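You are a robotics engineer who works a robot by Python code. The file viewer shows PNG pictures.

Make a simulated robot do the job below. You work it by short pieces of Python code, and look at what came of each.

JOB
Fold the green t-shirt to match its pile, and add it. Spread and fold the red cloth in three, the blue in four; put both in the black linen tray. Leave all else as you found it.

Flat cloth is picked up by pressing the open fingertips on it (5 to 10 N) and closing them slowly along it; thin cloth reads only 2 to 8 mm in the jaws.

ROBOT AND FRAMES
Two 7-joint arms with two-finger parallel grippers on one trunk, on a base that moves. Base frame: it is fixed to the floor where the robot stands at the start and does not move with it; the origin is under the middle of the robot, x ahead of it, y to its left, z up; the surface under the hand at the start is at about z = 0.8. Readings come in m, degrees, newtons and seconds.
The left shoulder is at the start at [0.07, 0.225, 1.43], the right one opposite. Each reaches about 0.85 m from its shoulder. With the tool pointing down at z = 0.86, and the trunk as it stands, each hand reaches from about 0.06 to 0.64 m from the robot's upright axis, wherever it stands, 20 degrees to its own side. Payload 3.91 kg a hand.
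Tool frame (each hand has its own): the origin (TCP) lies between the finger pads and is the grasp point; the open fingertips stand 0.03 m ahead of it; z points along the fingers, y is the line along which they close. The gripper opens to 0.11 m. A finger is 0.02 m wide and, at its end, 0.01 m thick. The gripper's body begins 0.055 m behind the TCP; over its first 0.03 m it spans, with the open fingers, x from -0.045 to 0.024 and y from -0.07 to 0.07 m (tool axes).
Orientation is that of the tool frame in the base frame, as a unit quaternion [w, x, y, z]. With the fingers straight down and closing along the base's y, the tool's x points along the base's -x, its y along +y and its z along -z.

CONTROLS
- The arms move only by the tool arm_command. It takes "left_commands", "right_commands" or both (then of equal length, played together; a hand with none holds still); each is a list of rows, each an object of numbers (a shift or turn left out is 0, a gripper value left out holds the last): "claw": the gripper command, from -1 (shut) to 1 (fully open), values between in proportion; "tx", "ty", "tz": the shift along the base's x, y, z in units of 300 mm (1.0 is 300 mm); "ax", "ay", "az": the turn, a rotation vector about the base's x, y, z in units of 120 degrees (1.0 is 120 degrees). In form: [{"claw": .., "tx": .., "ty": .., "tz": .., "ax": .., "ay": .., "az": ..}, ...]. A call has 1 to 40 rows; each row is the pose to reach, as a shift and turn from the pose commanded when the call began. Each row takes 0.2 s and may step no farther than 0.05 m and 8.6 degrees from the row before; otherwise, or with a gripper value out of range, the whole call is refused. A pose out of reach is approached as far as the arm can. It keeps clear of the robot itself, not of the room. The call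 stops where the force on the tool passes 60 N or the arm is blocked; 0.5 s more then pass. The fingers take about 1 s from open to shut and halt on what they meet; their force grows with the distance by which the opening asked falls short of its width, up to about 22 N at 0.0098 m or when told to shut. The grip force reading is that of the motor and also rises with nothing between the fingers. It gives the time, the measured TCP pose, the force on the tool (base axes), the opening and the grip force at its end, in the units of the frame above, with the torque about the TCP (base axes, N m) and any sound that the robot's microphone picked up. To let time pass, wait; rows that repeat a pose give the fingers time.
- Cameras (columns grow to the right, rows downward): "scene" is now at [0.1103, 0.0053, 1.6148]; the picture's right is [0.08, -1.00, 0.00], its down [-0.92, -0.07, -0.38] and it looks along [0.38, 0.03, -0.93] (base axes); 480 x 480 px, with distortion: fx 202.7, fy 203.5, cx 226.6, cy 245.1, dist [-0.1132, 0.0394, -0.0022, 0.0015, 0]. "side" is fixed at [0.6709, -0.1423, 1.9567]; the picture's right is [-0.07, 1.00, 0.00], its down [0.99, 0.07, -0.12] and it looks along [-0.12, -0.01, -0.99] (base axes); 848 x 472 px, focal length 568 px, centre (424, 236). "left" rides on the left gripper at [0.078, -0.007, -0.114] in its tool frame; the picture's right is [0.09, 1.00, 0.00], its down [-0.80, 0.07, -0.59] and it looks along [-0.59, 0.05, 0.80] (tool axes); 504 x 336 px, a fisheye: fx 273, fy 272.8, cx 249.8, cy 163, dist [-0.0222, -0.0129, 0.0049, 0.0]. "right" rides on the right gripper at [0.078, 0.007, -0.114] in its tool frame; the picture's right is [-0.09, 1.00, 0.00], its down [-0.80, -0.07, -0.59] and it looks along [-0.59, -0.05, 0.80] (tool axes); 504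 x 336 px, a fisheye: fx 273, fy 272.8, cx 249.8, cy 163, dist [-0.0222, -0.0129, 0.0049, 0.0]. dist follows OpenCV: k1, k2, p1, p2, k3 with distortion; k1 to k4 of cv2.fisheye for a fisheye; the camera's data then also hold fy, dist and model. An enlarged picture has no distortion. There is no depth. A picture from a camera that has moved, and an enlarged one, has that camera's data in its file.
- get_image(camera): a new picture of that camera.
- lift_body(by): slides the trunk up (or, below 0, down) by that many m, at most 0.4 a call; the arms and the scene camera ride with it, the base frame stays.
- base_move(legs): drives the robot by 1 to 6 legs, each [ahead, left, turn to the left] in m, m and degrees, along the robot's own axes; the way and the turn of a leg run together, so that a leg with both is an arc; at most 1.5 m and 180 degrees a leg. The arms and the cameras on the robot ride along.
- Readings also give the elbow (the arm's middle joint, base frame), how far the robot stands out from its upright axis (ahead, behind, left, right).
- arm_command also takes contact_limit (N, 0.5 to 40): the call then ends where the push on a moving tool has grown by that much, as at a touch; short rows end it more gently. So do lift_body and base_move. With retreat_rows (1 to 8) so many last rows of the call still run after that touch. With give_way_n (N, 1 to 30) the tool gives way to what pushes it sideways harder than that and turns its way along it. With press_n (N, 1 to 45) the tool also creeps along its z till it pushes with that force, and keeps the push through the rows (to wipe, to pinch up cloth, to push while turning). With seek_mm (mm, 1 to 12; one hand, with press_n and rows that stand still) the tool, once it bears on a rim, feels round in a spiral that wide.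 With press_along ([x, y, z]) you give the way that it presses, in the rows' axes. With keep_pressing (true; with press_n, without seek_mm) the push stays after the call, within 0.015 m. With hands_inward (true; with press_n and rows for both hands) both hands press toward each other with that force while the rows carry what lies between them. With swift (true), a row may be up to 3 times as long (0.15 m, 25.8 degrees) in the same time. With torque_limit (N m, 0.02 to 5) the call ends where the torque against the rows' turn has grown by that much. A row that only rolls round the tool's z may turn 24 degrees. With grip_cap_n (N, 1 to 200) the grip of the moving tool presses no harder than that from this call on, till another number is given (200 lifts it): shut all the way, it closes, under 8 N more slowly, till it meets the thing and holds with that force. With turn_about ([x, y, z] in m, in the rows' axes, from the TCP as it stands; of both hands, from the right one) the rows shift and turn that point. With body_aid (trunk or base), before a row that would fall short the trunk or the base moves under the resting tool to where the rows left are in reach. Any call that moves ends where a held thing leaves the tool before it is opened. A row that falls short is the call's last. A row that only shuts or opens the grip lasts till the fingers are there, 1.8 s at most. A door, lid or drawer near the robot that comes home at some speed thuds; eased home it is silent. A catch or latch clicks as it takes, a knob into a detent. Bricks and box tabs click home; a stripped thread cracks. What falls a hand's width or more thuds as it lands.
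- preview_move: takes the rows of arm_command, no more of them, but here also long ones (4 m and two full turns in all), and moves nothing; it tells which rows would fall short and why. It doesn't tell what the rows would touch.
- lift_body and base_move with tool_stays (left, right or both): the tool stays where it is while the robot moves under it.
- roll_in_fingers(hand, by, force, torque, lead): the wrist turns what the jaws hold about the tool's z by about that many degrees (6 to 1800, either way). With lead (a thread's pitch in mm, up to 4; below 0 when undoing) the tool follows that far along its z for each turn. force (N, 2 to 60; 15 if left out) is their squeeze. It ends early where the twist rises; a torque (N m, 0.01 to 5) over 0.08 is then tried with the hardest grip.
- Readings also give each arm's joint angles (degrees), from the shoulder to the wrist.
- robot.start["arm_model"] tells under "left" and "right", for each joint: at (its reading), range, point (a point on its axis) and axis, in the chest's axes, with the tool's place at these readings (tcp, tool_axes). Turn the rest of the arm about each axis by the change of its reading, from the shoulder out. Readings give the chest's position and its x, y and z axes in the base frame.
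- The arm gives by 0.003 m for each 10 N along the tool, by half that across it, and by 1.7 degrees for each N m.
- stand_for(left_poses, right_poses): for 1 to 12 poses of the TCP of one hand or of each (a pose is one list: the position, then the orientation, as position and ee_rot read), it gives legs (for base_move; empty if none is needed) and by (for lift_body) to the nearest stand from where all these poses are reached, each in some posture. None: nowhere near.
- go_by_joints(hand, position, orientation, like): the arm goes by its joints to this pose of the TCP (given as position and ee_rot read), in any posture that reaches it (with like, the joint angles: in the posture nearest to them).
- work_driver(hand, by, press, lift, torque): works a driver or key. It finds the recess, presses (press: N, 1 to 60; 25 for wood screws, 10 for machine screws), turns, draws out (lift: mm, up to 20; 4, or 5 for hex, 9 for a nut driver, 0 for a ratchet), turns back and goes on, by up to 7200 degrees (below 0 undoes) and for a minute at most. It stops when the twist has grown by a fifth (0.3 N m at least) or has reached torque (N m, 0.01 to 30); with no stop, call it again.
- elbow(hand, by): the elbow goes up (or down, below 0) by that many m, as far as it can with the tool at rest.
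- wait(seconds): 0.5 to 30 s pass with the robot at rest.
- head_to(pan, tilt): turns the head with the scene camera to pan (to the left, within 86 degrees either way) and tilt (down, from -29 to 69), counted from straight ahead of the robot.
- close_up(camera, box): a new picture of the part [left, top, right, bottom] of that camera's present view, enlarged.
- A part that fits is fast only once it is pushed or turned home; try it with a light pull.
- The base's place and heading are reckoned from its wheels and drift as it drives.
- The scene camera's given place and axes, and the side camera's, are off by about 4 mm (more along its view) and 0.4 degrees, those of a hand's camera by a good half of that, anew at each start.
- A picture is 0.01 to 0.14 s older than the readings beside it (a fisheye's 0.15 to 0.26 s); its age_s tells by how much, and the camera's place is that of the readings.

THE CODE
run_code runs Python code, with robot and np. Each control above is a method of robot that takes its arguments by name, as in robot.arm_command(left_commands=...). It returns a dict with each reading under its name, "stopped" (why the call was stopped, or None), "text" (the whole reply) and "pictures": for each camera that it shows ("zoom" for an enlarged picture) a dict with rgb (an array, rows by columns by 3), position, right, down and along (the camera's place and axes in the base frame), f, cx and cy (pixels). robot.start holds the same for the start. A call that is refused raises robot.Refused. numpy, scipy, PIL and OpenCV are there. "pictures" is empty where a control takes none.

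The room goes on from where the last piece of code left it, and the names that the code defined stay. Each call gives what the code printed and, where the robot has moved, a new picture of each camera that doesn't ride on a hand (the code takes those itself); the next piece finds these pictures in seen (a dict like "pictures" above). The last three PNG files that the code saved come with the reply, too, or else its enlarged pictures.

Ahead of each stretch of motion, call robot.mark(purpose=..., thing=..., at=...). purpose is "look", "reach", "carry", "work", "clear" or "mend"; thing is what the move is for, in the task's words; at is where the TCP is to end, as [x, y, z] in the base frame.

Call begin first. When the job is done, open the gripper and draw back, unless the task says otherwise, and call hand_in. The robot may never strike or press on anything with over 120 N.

Request:
begin()

```text
The code runs in /workdir/runs/start0.
time_s: 0.0
left_position: [0.2517, 0.1767, 1.0139]
left_ee_rot: [0.0, 0.0, 1.0, 0.0]
left_ft_force: [0.0, 0.0, 0.0]
left_ft_torque: [0.0, 0.0, 0.0]
left_opening: 0.1099
left_gripper_force: 0.0
left_joint angles: [-37.7, 11.1, -13.3, 135.4, 4.0, -96.3, 13.3]
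left_elbow: [-0.095, 0.278, 1.185]
right_position: [0.3736, -0.0351, 0.9608]
right_ee_rot: [0.0, 0.0, 1.0, 0.0]
right_ft_force: [0.0, 0.0, 0.0]
right_ft_torque: [0.0, 0.0, 0.0]
right_opening: 0.1099
right_gripper_force: 0.0
right_joint angles: [-3.8, 2.4, -32.1, 101.2, 0.3, -96.6, 31.9]
right_elbow: [0.067, -0.227, 1.129]
trunk travel left (down, up): [-0.925, 0.015]
robot x, y, heading: [-0.0051, -0.0007, -0.1]
stands out: [0.42, 0.26, 0.34, 0.29]
chest position: [0.0023, 0.0008, 1.4299]
chest axes: [[1.0, 0.0, -0.0016], [0.0, 1.0, -0.0005], [0.0016, 0.0005, 1.0]]
head pan, tilt: [4.4, 67.6]
at 0 s; pictures: scene, side
```

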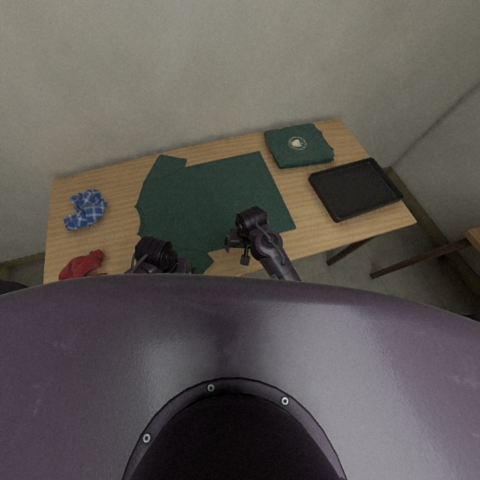

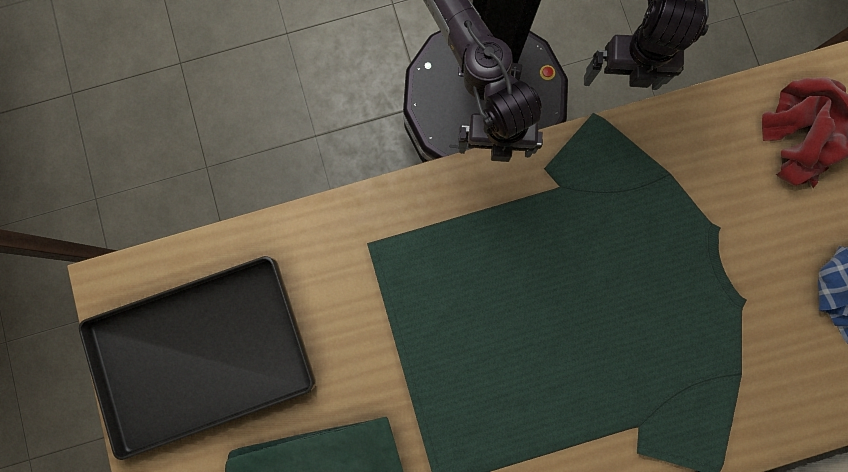

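```python
import numpy as np, cv2
from PIL import Image
print(robot.start.keys())
for k,v in robot.start.items():
    if k not in ('pictures','text'):
        print(k, v)
for c,p in robot.start['pictures'].items():
    print(c, {k:(v if k!='rgb' else v.shape) for k,v in p.items()})
print([m for m in dir(robot) if not m.startswith('_')])
```

```text
dict_keys(['stopped', 'text', 'time_s', 'left_position', 'left_ee_rot', 'left_ft_force', 'left_ft_torque', 'left_opening', 'left_gripper_force', 'left_joint angles', 'left_elbow', 'right_position', 'right_ee_rot', 'right_ft_force', 'right_ft_torque', 'right_opening', 'right_gripper_force', 'right_joint angles', 'right_elbow', 'trunk travel left (down, up)', 'robot x, y, heading', 'stands out', 'chest position', 'chest axes', 'head pan, tilt', 'pictures', 'arm_model'])
stopped None
time_s 0.0
left_position [0.2517, 0.1767, 1.0139]
left_ee_rot [0.0, 0.0, 1.0, 0.0]
left_ft_force [0.0, 0.0, 0.0]
left_ft_torque [0.0, 0.0, 0.0]
left_opening 0.1099
left_gripper_force 0.0
left_joint angles [-37.7, 11.1, -13.3, 135.4, 4.0, -96.3, 13.3]
left_elbow [-0.095, 0.278, 1.185]
right_position [0.3736, -0.0351, 0.9608]
right_ee_rot [0.0, 0.0, 1.0, 0.0]
right_ft_force [0.0, 0.0, 0.0]
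right_ft_torque [0.0, 0.0, 0.0]
right_opening 0.1099
right_gripper_force 0.0
right_joint angles [-3.8, 2.4, -32.1, 101.2, 0.3, -96.6, 31.9]
right_elbow [0.067, -0.227, 1.129]
trunk travel left (down, up) [-0.925, 0.015]
robot x, y, heading [-0.0051, -0.0007, -0.1]
stands out [0.42, 0.26, 0.34, 0.29]
chest position [0.0023, 0.0008, 1.4299]
chest axes [[1.0, 0.0, -0.0016], [0.0, 1.0, -0.0005], [0.0016, 0.0005, 1.0]]
head pan, tilt [4.4, 67.6]
arm_model {'left': {'at': [-37.69, 11.15, -13.35, 135.43, 4.0, -96.32, 13.33], 'range': [[-66.0, 170.0], [-23.0, 147.0], [-147.0, 147.0], [2.0, 144.0], [-84.0, 84.0], [-115.0, 115.0], [-172.0, 172.0]], 'point': [[0.0677, 0.1542, 0.0004], [0.0677, 0.2242, 0.0004], [0.0139, 0.2417, -0.0695], [-0.097, 0.2778, -0.2453], [0.1755, 0.1928, -0.2332], [0.248, 0.1756, -0.2248], [0.2482, 0.1756, -0.2798]], 'axis': [[0.0, -1.0, -0.0005], [0.7923, 0.0003, -0.6101], [0.5986, -0.1938, 0.7772], [-0.2977, -0.9546, -0.0087], [-0.1097, 0.0251, 0.9936], [-0.2307, -0.973, -0.0009], [-0.0027, -0.0003, 1.0]], 'slides': [False, False, False, False, False, False, False], 'tcp': [0.2485, 0.1756, -0.4148], 'tool_axes': [[-1.0, 0.0002, -0.0027], [0.0002, 1.0, 0.0003], [0.0027, 0.0003, -1.0]]}, 'right': {'at': [-3.78, 2.41, -32.08, 101.18, 0.27, -96.62, 31.85], 'range': [[-66.0, 170.0], [-23.0, 147.0], [-147.0, 147.0], [2.0, 144.0], [-84.0, 84.0], [-115.0, 115.0], [-172.0, 172.0]], 'point': [[0.0677, -0.1558, 0.0002], [0.0677, -0.2258, 0.0002], [0.062, -0.2295, -0.0896], [0.0653, -0.2276, -0.3005], [0.3069, -0.0757, -0.2867], [0.3701, -0.0363, -0.2778], [0.3703, -0.0363, -0.3328]], 'axis': [[0.0, -1.0, -0.0005], [-0.9979, 0.0, 0.0644], [-0.0644, -0.0415, -0.9971], [0.5324, -0.8465, 0.0009], [0.1005, 0.0621, -0.993], [0.5283, -0.849, 0.0003], [0.0027, 0.0013, -1.0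]], 'slides': [False, False, False, False, False, False, False], 'tcp': [0.3706, -0.0361, -0.4678], 'tool_axes': [[-1.0, -0.0007, -0.0027], [-0.0007, 1.0, 0.0012], [0.0027, 0.0013, -1.0]]}}
scene {'position': array([0.1103, 0.0053, 1.6148]), 'right': array([ 7.630e-02, -9.971e-01,  4.000e-04]), 'down': array([-0.9225, -0.0707, -0.3794]), 'along': array([ 0.3783,  0.0286, -0.9252]), 'f': 202.7, 'cx': 226.6, 'cy': 245.1, 'fy': 203.5, 'dist': array([-0.1132,  0.0394, -0.0022,  0.0015,  0.    ]), 'model': 'radial', 'age_s': 0.021, 'rgb': (480, 480, 3)}
right {'position': array([ 0.2956, -0.0284,  1.0749]), 'right': array([8.790e-02, 9.961e-01, 4.000e-04]), 'down': array([ 0.8014, -0.071 ,  0.5938]), 'along': array([ 0.5915, -0.0519, -0.8046]), 'f': 273.0, 'cx': 249.8, 'cy': 163.0, 'fy': 272.8, 'dist': array([-0.0222, -0.0129,  0.0049,  0.    ]), 'model': 'fisheye', 'age_s': 0.197, 'rgb': (336, 504, 3)}
left {'position': array([0.1742, 0.171 , 1.1282]), 'right': array([-8.710e-02,  9.962e-01, -4.000e-04]), 'down': array([0.8016, 0.0704, 0.5936]), 'along': array([ 0.5915,  0.0515, -0.8047]), 'f': 273.0, 'cx': 249.8, 'cy': 163.0, 'fy': 272.8, 'dist': array([-0.0222, -0.0129,  0.0049,  0.    ]), 'model': 'fisheye', 'age_s': 0.217, 'rgb': (336, 504, 3)}
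side {'position': array([ 0.6709, -0.1423,  1.9567]), 'right': array([-0.0655,  0.9978,  0.    ]), 'down': array([ 0.9904,  0.0651, -0.1222]), 'along': array([-0.122 , -0.008 , -0.9925]), 'f': 568.0, 'cx': 424.0, 'cy': 236.0, 'age_s': 0.032, 'rgb': (472, 848, 3)}
['Refused', 'start']
at 0 s; pictures: none, as the robot has not moved
```

```python
r1=robot.close_up(camera='scene', box=[250,105,350,185])
r2=robot.close_up(camera='scene', box=[30,165,150,295])
r3=robot.close_up(camera='scene', box=[120,135,310,290])
for r in (r1,r2,r3):
    print(r['text']); print({k:(v if k!='rgb' else v.shape) for k,v in r['pictures']['zoom'].items()})
```

```text
4.43 times; it has an f, cx and cy of its own
{'position': array([0.1103, 0.0053, 1.6148]), 'right': array([ 7.630e-02, -9.971e-01,  4.000e-04]), 'down': array([-0.9225, -0.0707, -0.3794]), 'along': array([ 0.3783,  0.0286, -0.9252]), 'f': 897.5, 'cx': -104.7, 'cy': 703.7, 'age_s': 0.021, 'rgb': (480, 480, 3)}
3.40 times; it has an f, cx and cy of its own
{'position': array([0.1103, 0.0053, 1.6148]), 'right': array([ 7.630e-02, -9.971e-01,  4.000e-04]), 'down': array([-0.9225, -0.0707, -0.3794]), 'along': array([ 0.3783,  0.0286, -0.9252]), 'f': 689.8, 'cx': 738.2, 'cy': 293.4, 'age_s': 0.021, 'rgb': (480, 480, 3)}
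2.40 times; it has an f, cx and cy of its own
{'position': array([0.1103, 0.0053, 1.6148]), 'right': array([ 7.630e-02, -9.971e-01,  4.000e-04]), 'down': array([-0.9225, -0.0707, -0.3794]), 'along': array([ 0.3783,  0.0286, -0.9252]), 'f': 486.4, 'cx': 271.2, 'cy': 322.9, 'age_s': 0.021, 'rgb': (480, 480, 3)}
at 0 s; pictures: 002_zoom.png, 003_zoom.png, 004_zoom.png
```

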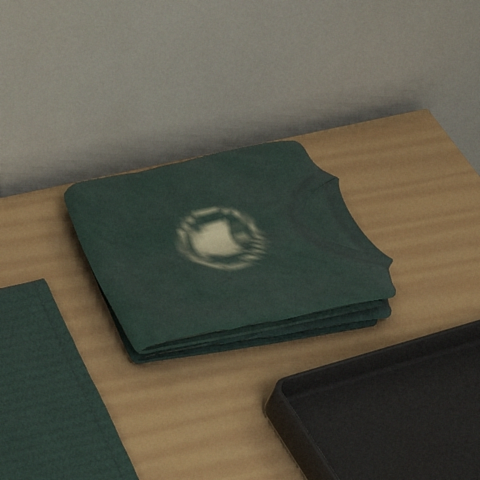

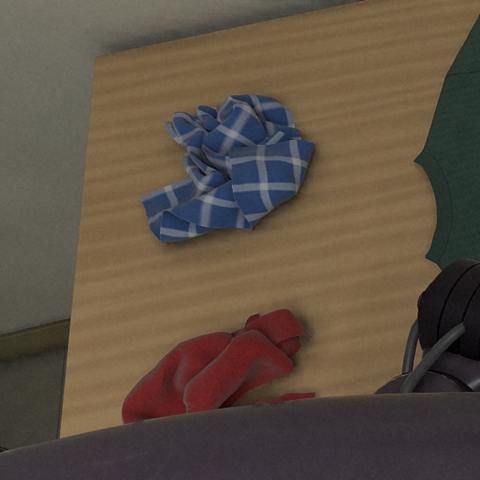

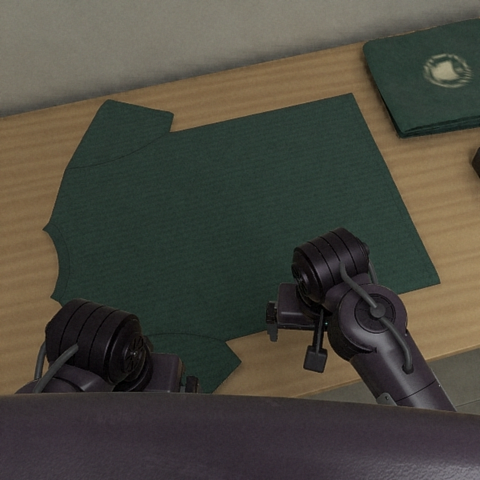

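```python
import numpy as np, cv2
from PIL import Image, ImageDraw
from scipy.spatial.transform import Rotation as Rot
np.set_printoptions(precision=4, suppress=True)
def proj(p, P):
    P=np.asarray(P,float); sh=P.shape[:-1]; P=P.reshape(-1,3)
    d=P-p['position']
    x=d@p['right']; y=d@p['down']; z=d@p['along']
    z=np.where(z<1e-6,1e-6,z)
    a=x/z; b=y/z
    m=p.get('model'); fy=p.get('fy',p['f'])
    if m=='radial':
        k1,k2,p1,p2,k3=p['dist']; r2=a*a+b*b
        s=1+k1*r2+k2*r2**2+k3*r2**3
        a,b=a*s+2*p1*a*b+p2*(r2+2*a*a), b*s+p1*(r2+2*b*b)+2*p2*a*b
    elif m=='fisheye':
        k=p['dist']; r=np.sqrt(a*a+b*b)+1e-12; t=np.arctan(r)
        td=t*(1+k[0]*t**2+k[1]*t**4+k[2]*t**6+k[3]*t**8)
        a,b=a*td/r,b*td/r
    return np.stack([p['f']*a+p['cx'], fy*b+p['cy']],-1).reshape(*sh,2)
def ray(p,uv):
    uv=np.asarray(uv,float).reshape(-1,1,2)
    K=np.array([[p['f'],0,p['cx']],[0,p.get('fy',p['f']),p['cy']],[0,0,1]])
    m=p.get('model')
    if m=='radial':
        n=cv2.undistortPointsIter(uv,K,np.array(p['dist'],float),None,None,(cv2.TERM_CRITERIA_COUNT|cv2.TERM_CRITERIA_EPS,100,1e-10)).reshape(-1,2)
    elif m=='fisheye':
        n=cv2.fisheye.undistortPoints(uv,K,np.array(p['dist'],float)).reshape(-1,2)
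    else:
        n=(uv.reshape(-1,2)-[p['cx'],p['cy']])/[p['f'],p.get('fy',p['f'])]
    d=n[:,:1]*p['right']+n[:,1:]*p['down']+p['along']
    return d/np.linalg.norm(d,axis=1,keepdims=True)
def back(p,uv,z):
    d=ray(p,uv); t=(z-p['position'][2])/d[:,2]
    o=p['position']+d*t[:,None]
    return o[0] if np.ndim(uv)==1 else o
def tri(pa,ua,pb,ub):
    a=ray(pa,ua)[0]; b=ray(pb,ub)[0]
    A=np.stack([a,-b],1); t=np.linalg.lstsq(A,pb['position']-pa['position'],rcond=None)[0]
    A_=pa['position']+a*t[0]; B_=pb['position']+b*t[1]
    return (A_+B_)/2, np.linalg.norm(A_-B_)
def save(img,name):
    Image.fromarray(np.ascontiguousarray(img).astype(np.uint8)).save(name)
def gam(img,g=0.6):
    return (255*(img/255.0)**g).astype(np.uint8)
S0=robot.start['pictures']
save(cv2.resize(gam(S0['side']['rgb'],0.75),None,fx=2,fy=2,interpolation=cv2.INTER_CUBIC),'a.png')
save(cv2.resize(gam(S0['left']['rgb'],0.75),None,fx=2,fy=2,interpolation=cv2.INTER_CUBIC),'b.png')
save(cv2.resize(gam(S0['right']['rgb'],0.75),None,fx=2,fy=2,interpolation=cv2.INTER_CUBIC),'c.png')
Zpile=r1['pictures']['zoom']; Zcl=r2['pictures']['zoom']; Zsh=r3['pictures']['zoom']
```

```text
at 0 s; pictures: a.png, b.png, c.png
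```

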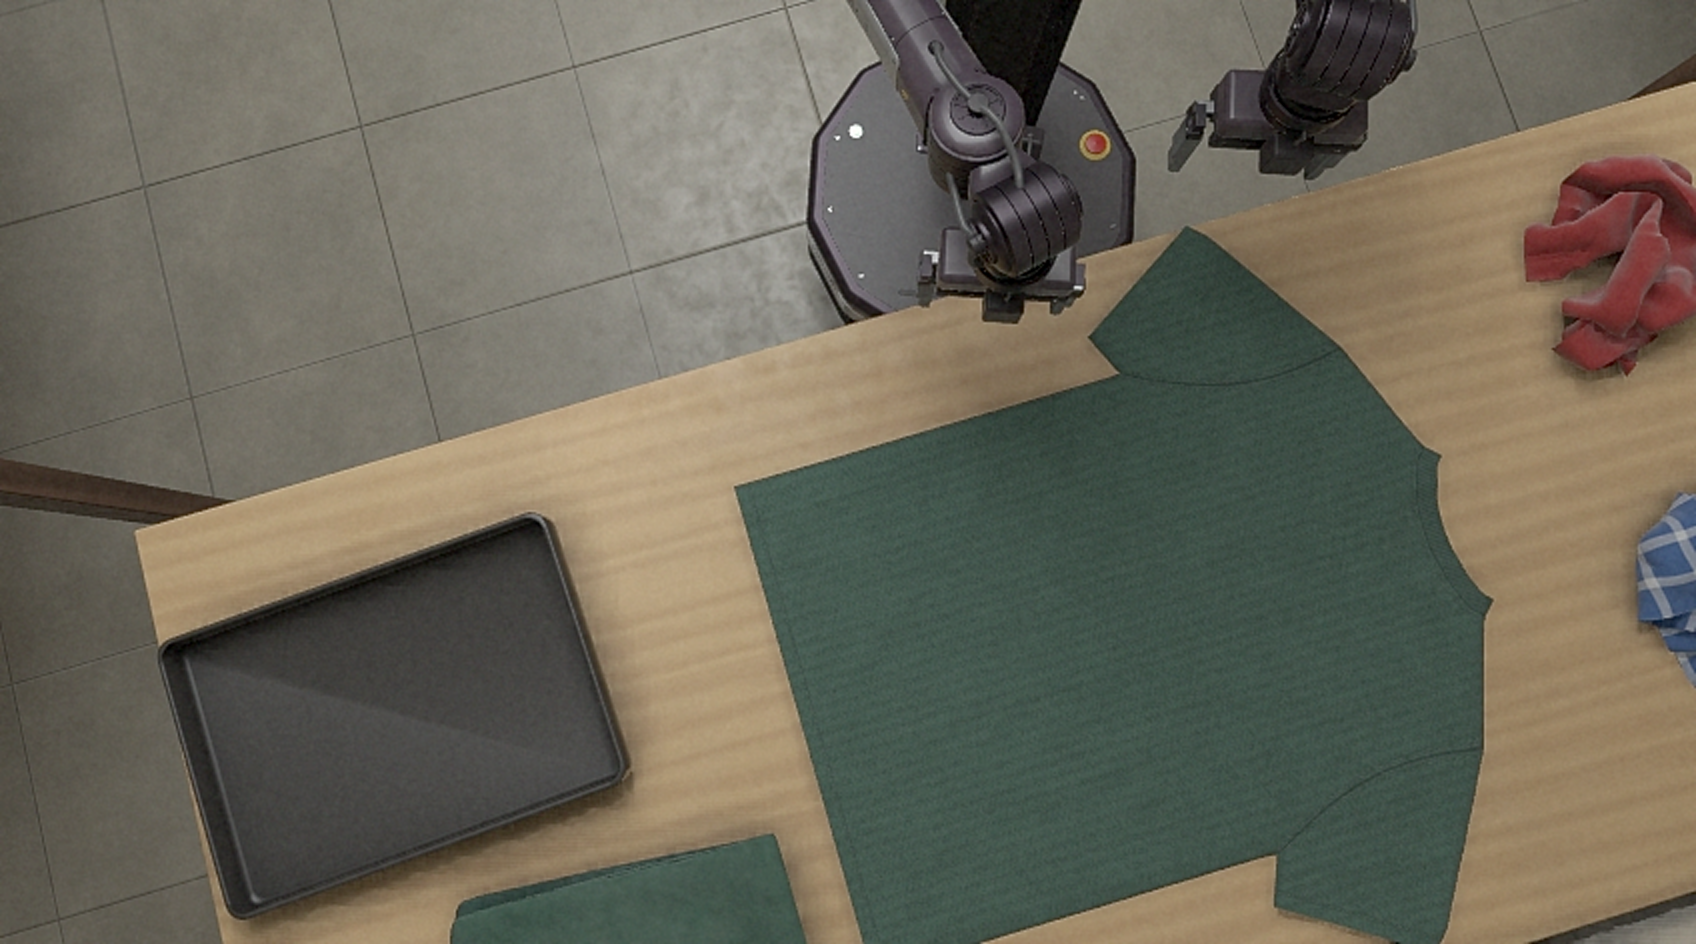

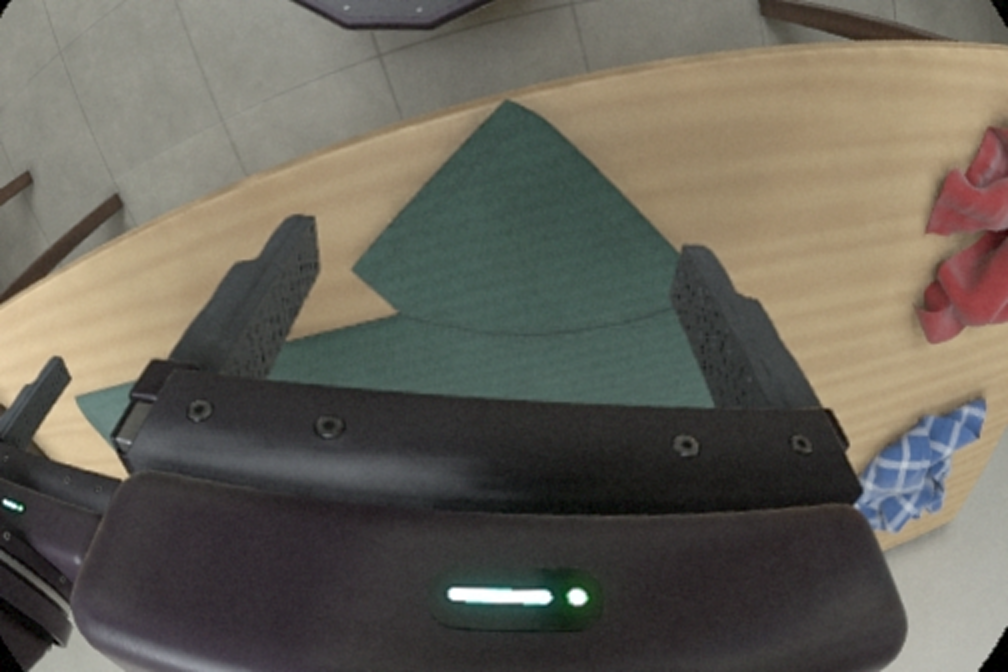

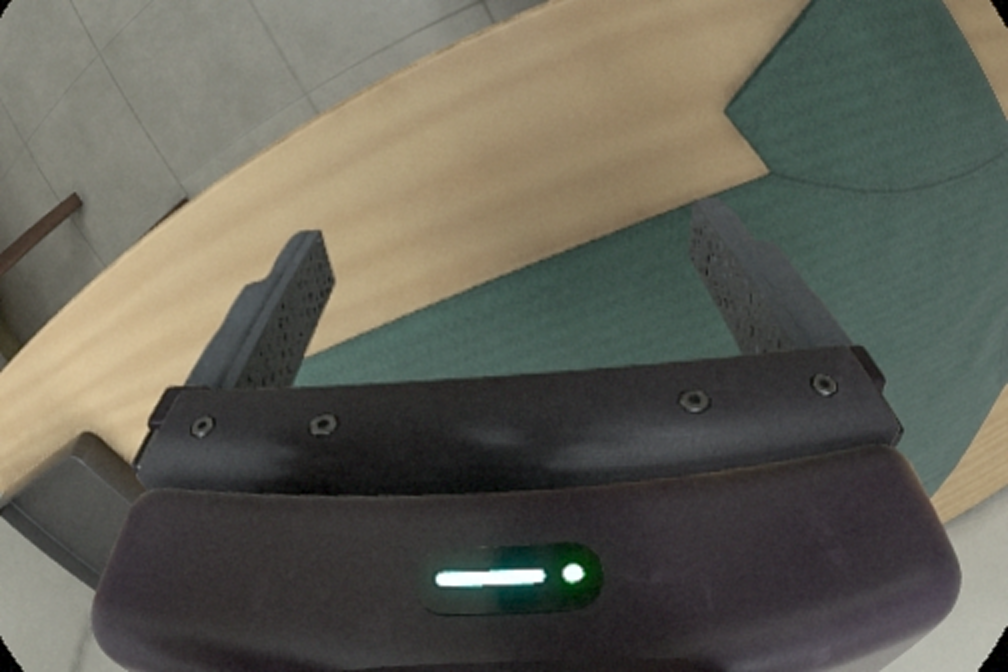

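```python
side=S0['side']; sc=S0['scene']; L=S0['left']; R=S0['right']
def u2(u,v): return ((u+0.5)/2-0.5,(v+0.5)/2-0.5)
pairs=[('hem near',u2(735,487),Zsh,(440,282)),('armpit far',u2(1276,855),Zsh,(170,132)),('cuff far low',u2(1275,906),Zsh,(174,113)),
('collar far',u2(1493,600),Zsh,(43,230)),('cuff near low',u2(1089,337),Zsh,(241,362)),('armpit near',u2(1118,373),Zsh,(225,341)),
('cuff near low L',u2(1089,337),L,u2(353,270)),('cuff near top L',u2(1187,226),L,u2(507,99)),('armpit L',u2(1118,373),L,u2(398,315)),('hem L',u2(735,487),L,u2(76,398)),
('cuff near low R',u2(1089,337),R,u2(724,110)),('armpit R',u2(1118,373),R,u2(769,173))]
for n,a,p,b in pairs:
    print(n,tri(side,a,p,b))
def topdown(p,z,x0,x1,y0,y1,res=0.001,frame=None):
    # image: up = +x, left = +y
    xs=np.arange(x1,x0,-res); ys=np.arange(y1,y0,-res)
    X,Y=np.meshgrid(xs,ys,indexing='ij')
    P=np.stack([X,Y,np.full_like(X,z)],-1)
    if frame is not None: P=frame(P)
    uv=proj(p,P).astype(np.float32)
    return cv2.remap(p['rgb'],uv[...,0],uv[...,1],cv2.INTER_CUBIC)
def grid(img,x0,x1,y0,y1,res,step=0.1):
    img=img.copy()
    for x in np.arange(np.ceil(x0/step)*step,x1,step):
        r=int(round((x1-x)/res)); ov=img.copy(); cv2.line(ov,(0,r),(img.shape[1],r),(255,255,0),1); img=cv2.addWeighted(ov,0.3,img,0.7,0)
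        cv2.putText(img,'%.2f'%x,(2,r-2),cv2.FONT_HERSHEY_SIMPLEX,0.4,(255,255,255),1)
    for y in np.arange(np.ceil(y0/step)*step,y1,step):
        c=int(round((y1-y)/res)); ov=img.copy(); cv2.line(ov,(c,0),(c,img.shape[0]),(255,255,0),1); img=cv2.addWeighted(ov,0.3,img,0.7,0)
        cv2.putText(img,'%.2f'%y,(c+2,12),cv2.FONT_HERSHEY_SIMPLEX,0.4,(255,255,255),1)
    return img
b=(0.0,1.35,-1.0,1.0)
save(grid(gam(topdown(side,0.8,*b,0.0015),0.75),*b,0.0015),'a.png')
save(grid(gam(topdown(sc,0.8,*b,0.0015),0.75),*b,0.0015),'b.png')
```

```text
hem near (array([ 0.5496, -0.2717,  0.8043]), np.float64(0.011656544976866285))
armpit far (array([0.881 , 0.2909, 0.7912]), np.float64(0.010970583251762478))
cuff far low (array([0.928 , 0.2879, 0.7989]), np.float64(0.011082774876182833))
collar far (array([0.6155, 0.5078, 0.7866]), np.float64(0.01278971133666143))
cuff near low (array([0.3684, 0.0839, 0.7954]), np.float64(0.011895081976805248))
armpit near (array([0.4051, 0.1159, 0.7959]), np.float64(0.010844003949898063))
cuff near low L (array([0.3714, 0.0862, 0.8066]), np.float64(0.0032068050150584992))
cuff near top L (array([0.2455, 0.1833, 0.8061]), np.float64(0.004683319197847768))
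armpit L (array([0.4076, 0.1177, 0.8063]), np.float64(0.0028555658088648935))
hem L (array([ 0.5512, -0.2667,  0.8051]), np.float64(0.00164063992688005))
cuff near low R (array([0.3677, 0.0907, 0.7887]), np.float64(0.0009413965954139413))
armpit R (array([0.405 , 0.122 , 0.7921]), np.float64(0.0005274875083134132))
at 0 s; pictures: a.png, b.png
```

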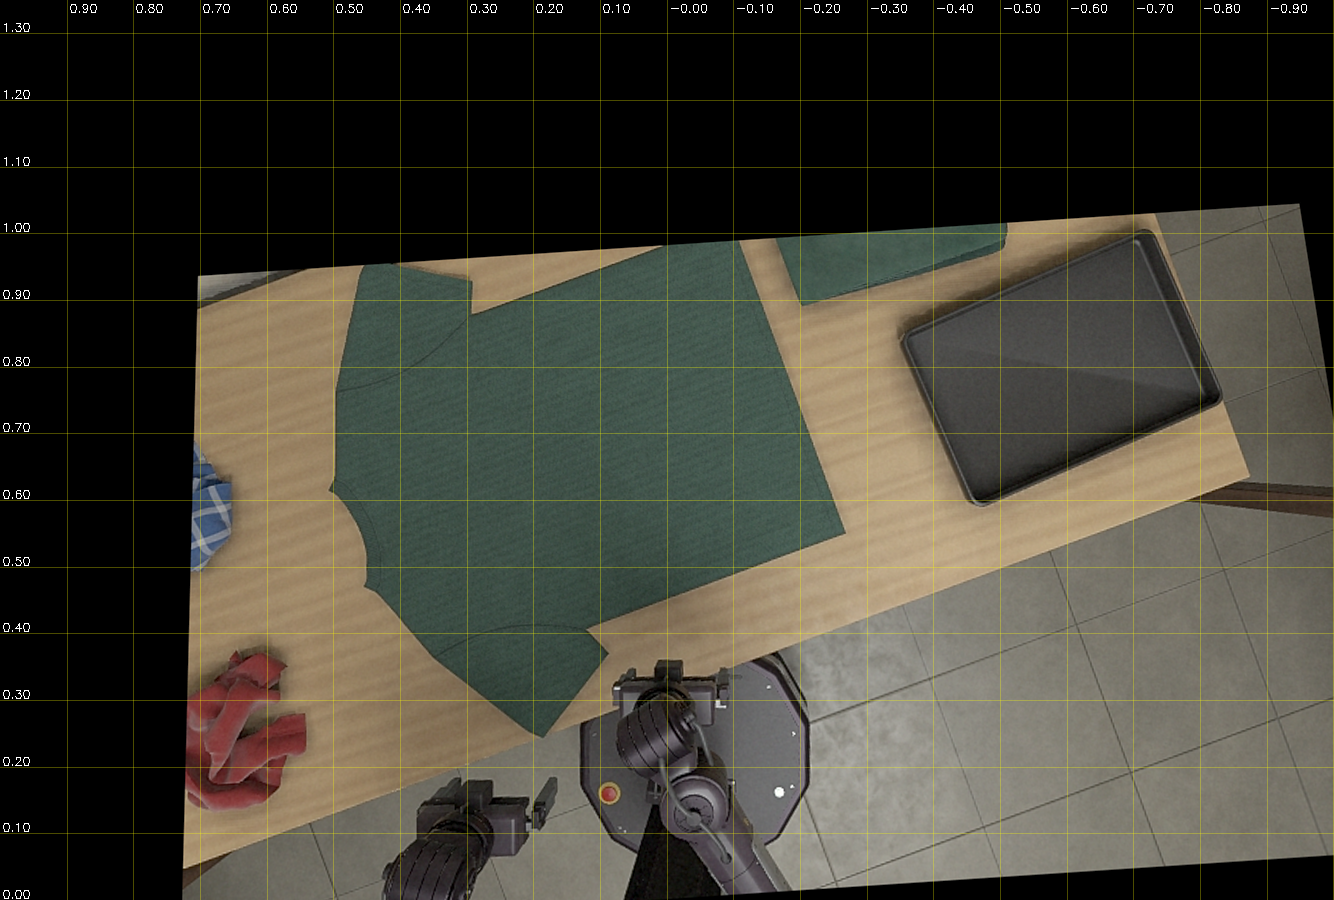

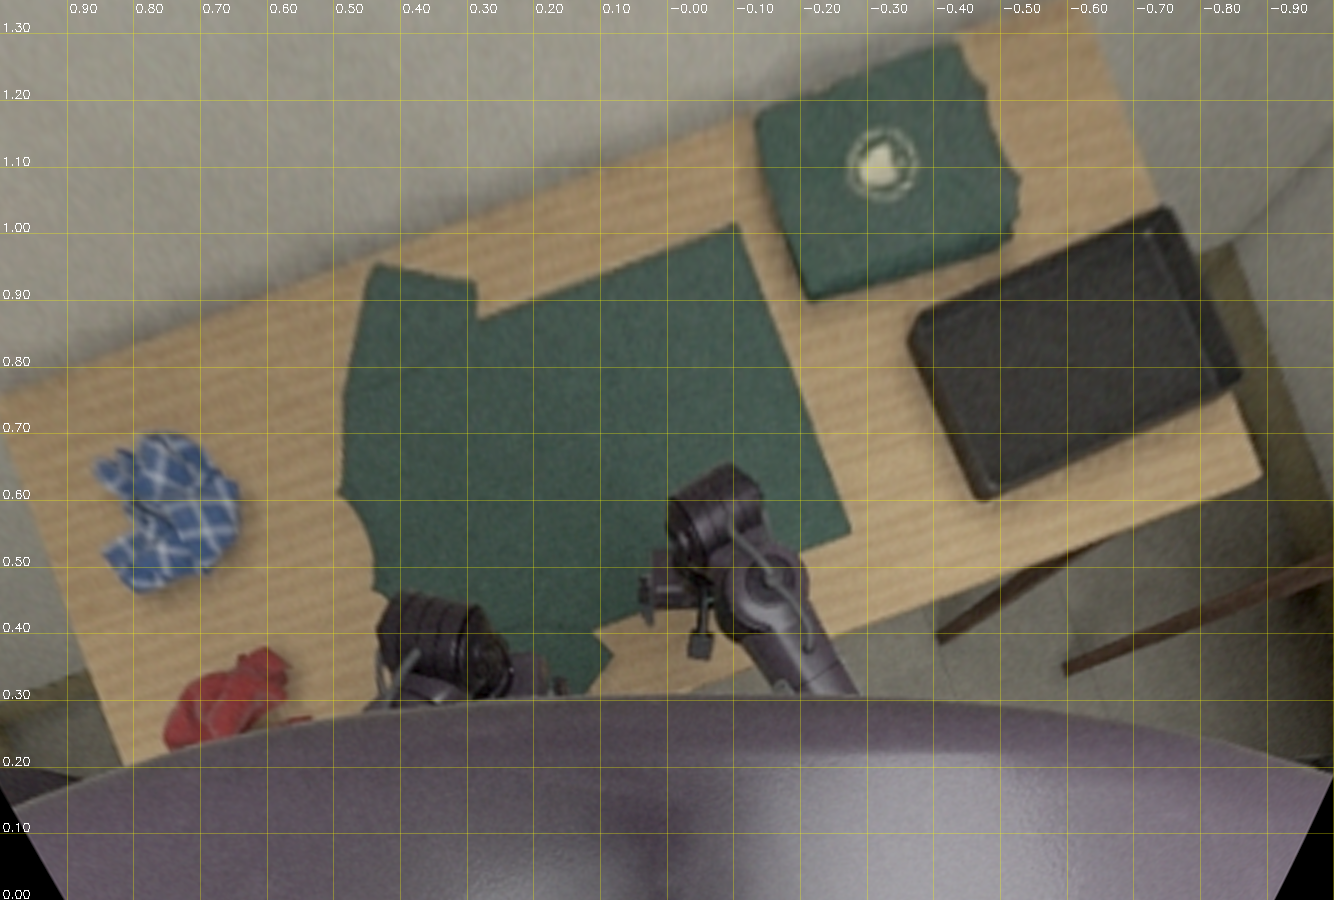

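```python
e=back(side,[u2(135,531),u2(1696,83),u2(800,337)],0.8); print(e)
d=e[1]-e[0]; TH=np.arctan2(-d[0],d[1]); print(np.degrees(TH))
U=np.array([np.cos(TH),np.sin(TH),0]); V=np.array([-np.sin(TH),np.cos(TH),0]); Z=np.array([0,0,1.])
M=np.stack([U,V,Z],1)
def T2B(P): return np.asarray(P,float)@M.T
def B2T(P): return np.asarray(P,float)@M
print(B2T(e))
def tmap(p,z,b,res=0.001,g=0.75,step=0.1):
    return grid(gam(topdown(p,z,*b,res,frame=T2B),g),*b,res,step)
b=(0.2,1.2,-1.15,0.8)
save(tmap(side,0.8,b,0.00125),'a.png')
save(tmap(sc,0.8,b,0.00125),'b.png')
pts={'hem near':u2(735,487),'armpit near':u2(1118,373),'cuff near low':u2(1089,337),'cuff near top':u2(1187,226),'shoulder near':u2(1341,348),'neck near':u2(1425,447),'collar near':u2(1441,456),'collar far':u2(1493,600),'neck far':u2(1484,615),'shoulder far':u2(1482,748),'cuff far low':u2(1275,906),'armpit far':u2(1276,855)}
for n,p in pts.items(): print(n,B2T(back(side,p,0.802)))
for n,p in {'hem near':(440,282),'hem far':(353,93),'cuff far top':(107,100),'cuff far low':(174,113),'armpit far':(170,132),'collar far':(43,230)}.items(): print('scene',n,B2T(back(Zsh,p,0.802)))
```

```text
[[ 0.6363 -0.8735  0.8   ]
 [ 0.0498  0.7266  0.8   ]
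 [ 0.3902 -0.2113  0.8   ]]
20.131440911241807
[[ 0.2968 -1.0391  0.8   ]
 [ 0.2968  0.6651  0.8   ]
 [ 0.2936 -0.3327  0.8   ]]
hem near [ 0.4261 -0.44    0.802 ]
armpit near [ 0.4235 -0.0275  0.802 ]
cuff near low [ 0.3788 -0.0446  0.802 ]
cuff near top [0.2941 0.091  0.802 ]
shoulder near [0.4637 0.2028 0.802 ]
neck near [0.5861 0.251  0.802 ]
collar near [0.5995 0.2636 0.802 ]
collar far [0.7525 0.2636 0.802 ]
neck far [0.7641 0.2497 0.802 ]
shoulder far [0.8869 0.2022 0.802 ]
cuff far low [ 0.972  -0.0446  0.802 ]
armpit far [ 0.9266 -0.0279  0.802 ]
scene hem near [ 0.42   -0.4502  0.802 ]
scene hem far [ 0.9121 -0.4514  0.802 ]
scene cuff far top [1.0407 0.0822 0.802 ]
scene cuff far low [ 0.963  -0.0537  0.802 ]
scene armpit far [ 0.9126 -0.0347  0.802 ]
scene collar far [0.7367 0.2531 0.802 ]
at 0 s; pictures: a.png, b.png
```

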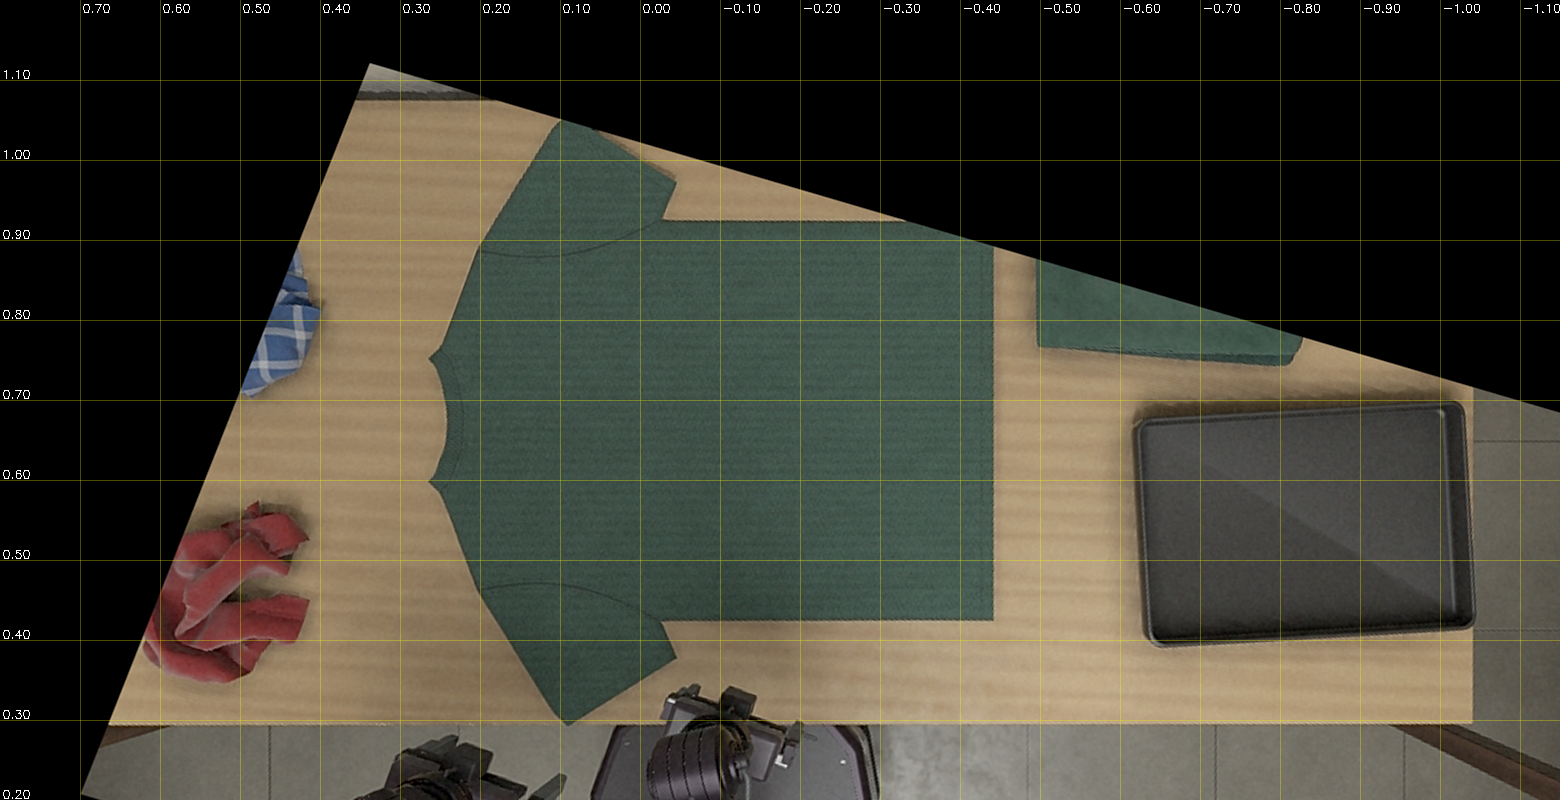

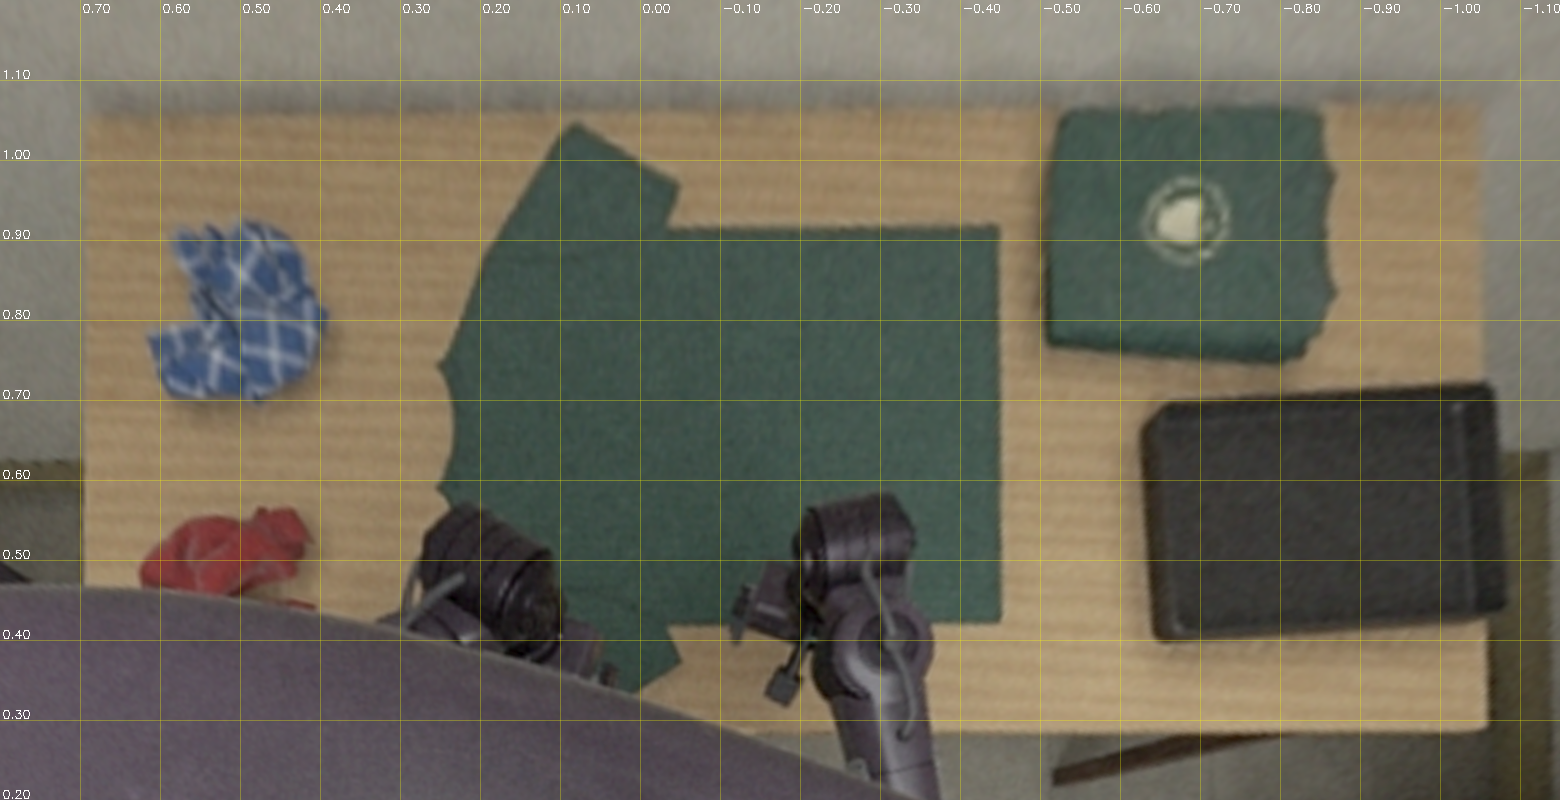

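```python
za=robot.close_up(camera='side', box=[210,380,420,472])['pictures']['zoom']
zb=robot.close_up(camera='scene', box=[260,115,340,175])['pictures']['zoom']
print(za['rgb'].shape, zb['rgb'].shape)
save(cv2.resize(gam(za['rgb'],0.6),None,fx=1.6,fy=1.6,interpolation=cv2.INTER_CUBIC),'a.png')
save(cv2.resize(gam(zb['rgb'],0.6),None,fx=2.5,fy=2.5,interpolation=cv2.INTER_CUBIC),'b.png')
b=(0.7,1.12,-0.92,-0.44)
save(tmap(zb,0.83,b,0.0005,0.6,0.05),'c.png')
```

```text
(472, 848, 3) (480, 480, 3)
at 0 s; pictures: a.png, b.png, c.png
```

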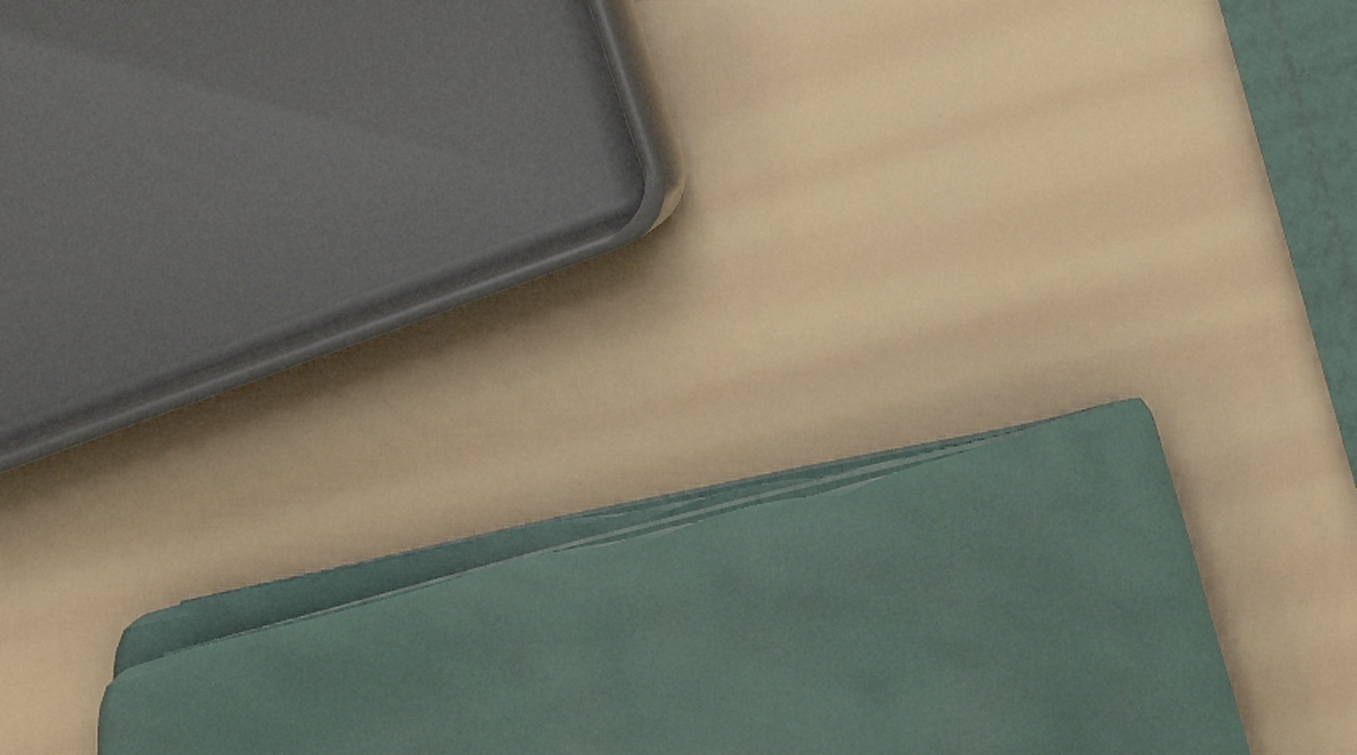

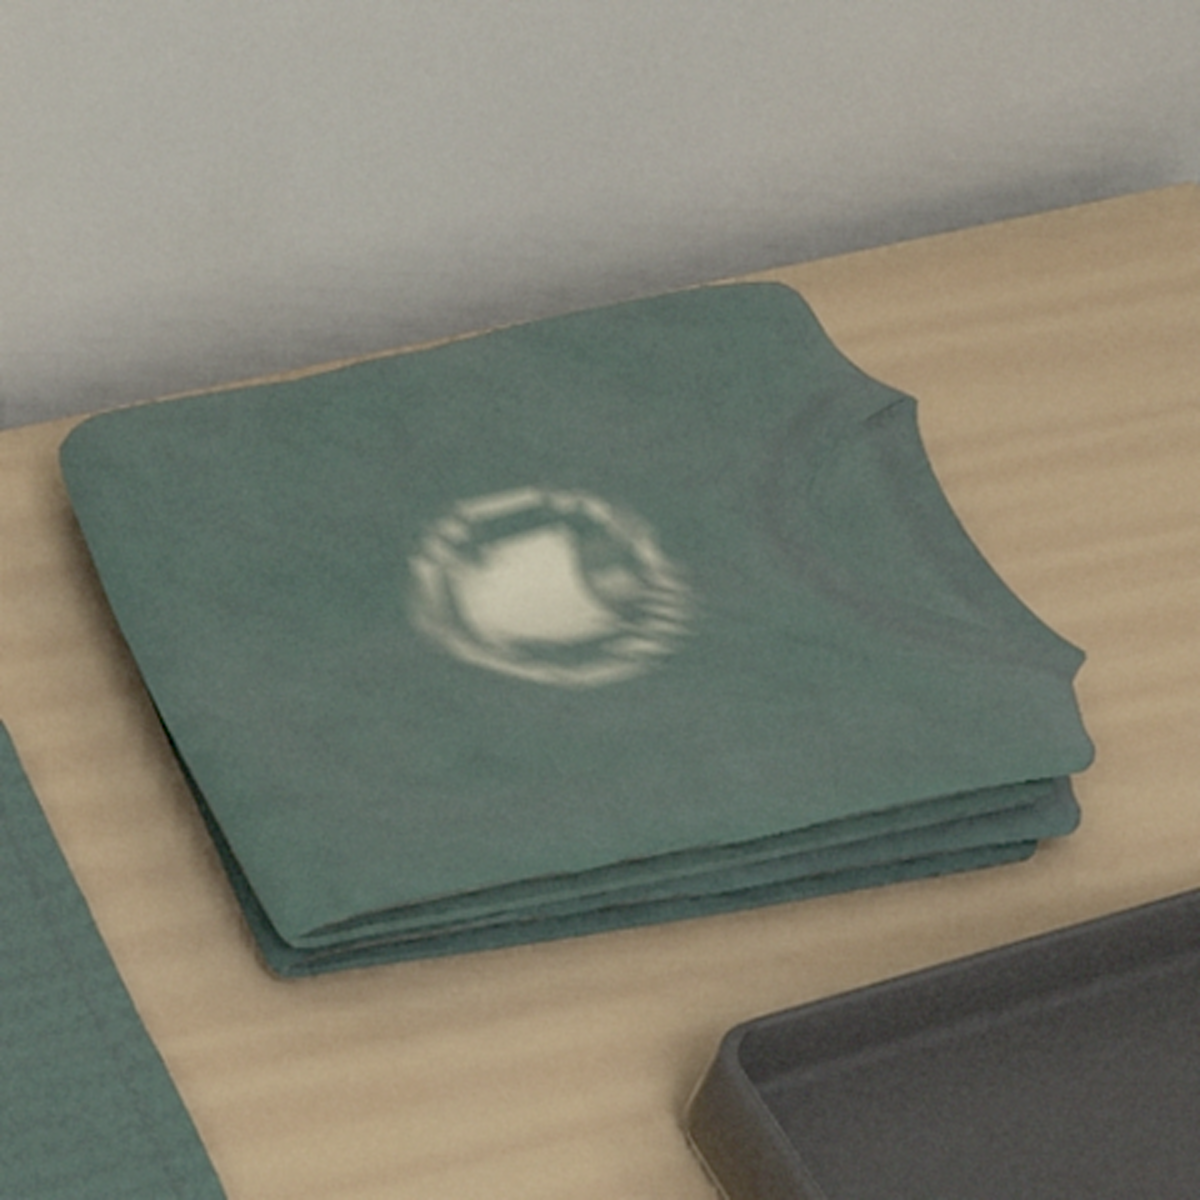

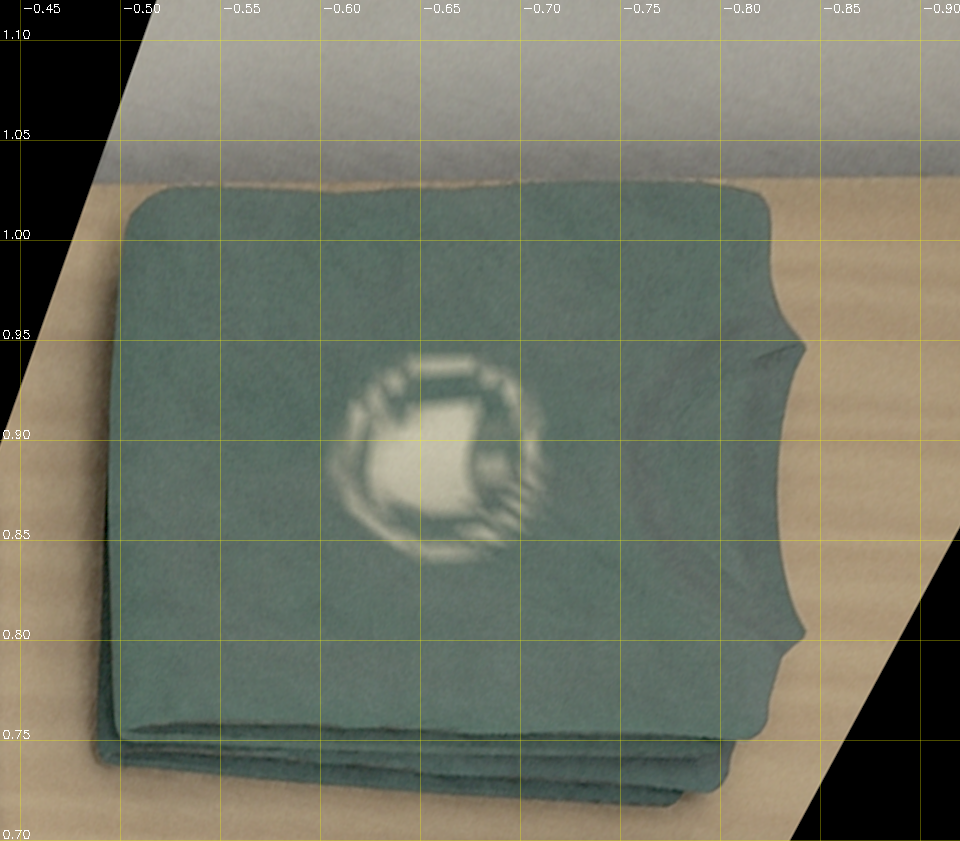

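```python
zc=robot.close_up(camera='side', box=[370,0,720,195])['pictures']['zoom']
img=gam(zc['rgb'],0.5).copy()
for P,c in [([0,0,0],(255,0,0)),([0,0,0.3],(0,255,0)),([0,0,0.5],(0,0,255)),([0.1,0,0.3],(0,255,0)),([0.2,0,0.3],(0,255,0)),([0.26,0,0.3],(0,255,0)),([0.26,0,0.2],(255,255,0))]:
    u,v=proj(zc,P); cv2.circle(img,(int(u),int(v)),3,c,-1)
save(cv2.resize(img,None,fx=1.8,fy=1.8,interpolation=cv2.INTER_CUBIC),'a.png')
zd=robot.close_up(camera='side', box=[730,50,848,210])['pictures']['zoom']
save(cv2.resize(gam(zd['rgb'],0.7),None,fx=1.8,fy=1.8,interpolation=cv2.INTER_CUBIC),'b.png')
def quat(Rm):
    q=Rot.from_matrix(Rm).as_quat(); q=np.r_[q[3],q[:3]]
    return q
def qmat(q): return Rot.from_quat([q[1],q[2],q[3],q[0]]).as_matrix()
R0=qmat([0,0,1,0]); print(R0)
def ori(yaw=0,tilt=0,tdir=0):
    # table-frame: yaw about z (0: closing along v, camera toward the robot); then the fingers lean by tilt toward azimuth tdir (0 = +u)
    Rm=Rot.from_euler('z',yaw,degrees=True).as_matrix()@R0
    a=np.radians(tdir); ax=np.array([np.sin(a),-np.cos(a),0])
    Rm=Rot.from_rotvec(ax*np.radians(tilt)).as_matrix()@Rm
    return M@Rm
print(B2T(ori(0,30,0)[:,2]))
def pose(p,Rm): return list(map(float,np.r_[T2B(p),quat(Rm)]))
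for u,t in [(0.8,0),(0.9,0),(0.9,20),(0.9,35),(1.0,30),(1.0,45)]:
    r=robot.stand_for(left_poses=[pose([u,0.1,0.83],ori(0,t))],right_poses=[pose([u,-0.4,0.83],ori(0,t))])
    print(u,t,r['text'] if r else r)
```

```text
[[-1.  0.  0.]
 [ 0.  1.  0.]
 [ 0.  0. -1.]]
[ 0.5   -0.    -0.866]
0.8 0 legs: [[0.3, 0.0, 0.0], [0.0, 0.0, 15.0]]
by: -0.2
0.9 0 legs: [[0.3, 0.075, 0.0], [0.0, 0.0, 15.0]]
by: -0.4
0.9 20 legs: [[0.3, 0.0, 0.0], [0.0, 0.0, 15.0]]
by: -0.3
0.9 35 legs: [[0.3, 0.0, 0.0]]
by: -0.4
1.0 30 legs: [[0.3, 0.075, 0.0], [0.0, 0.0, 15.0]]
by: -0.4
1.0 45 legs: [[0.3, 0.075, 0.0], [0.0, 0.0, 15.0]]
by: -0.4
at 0 s; pictures: scene, side, a.png, b.png
```

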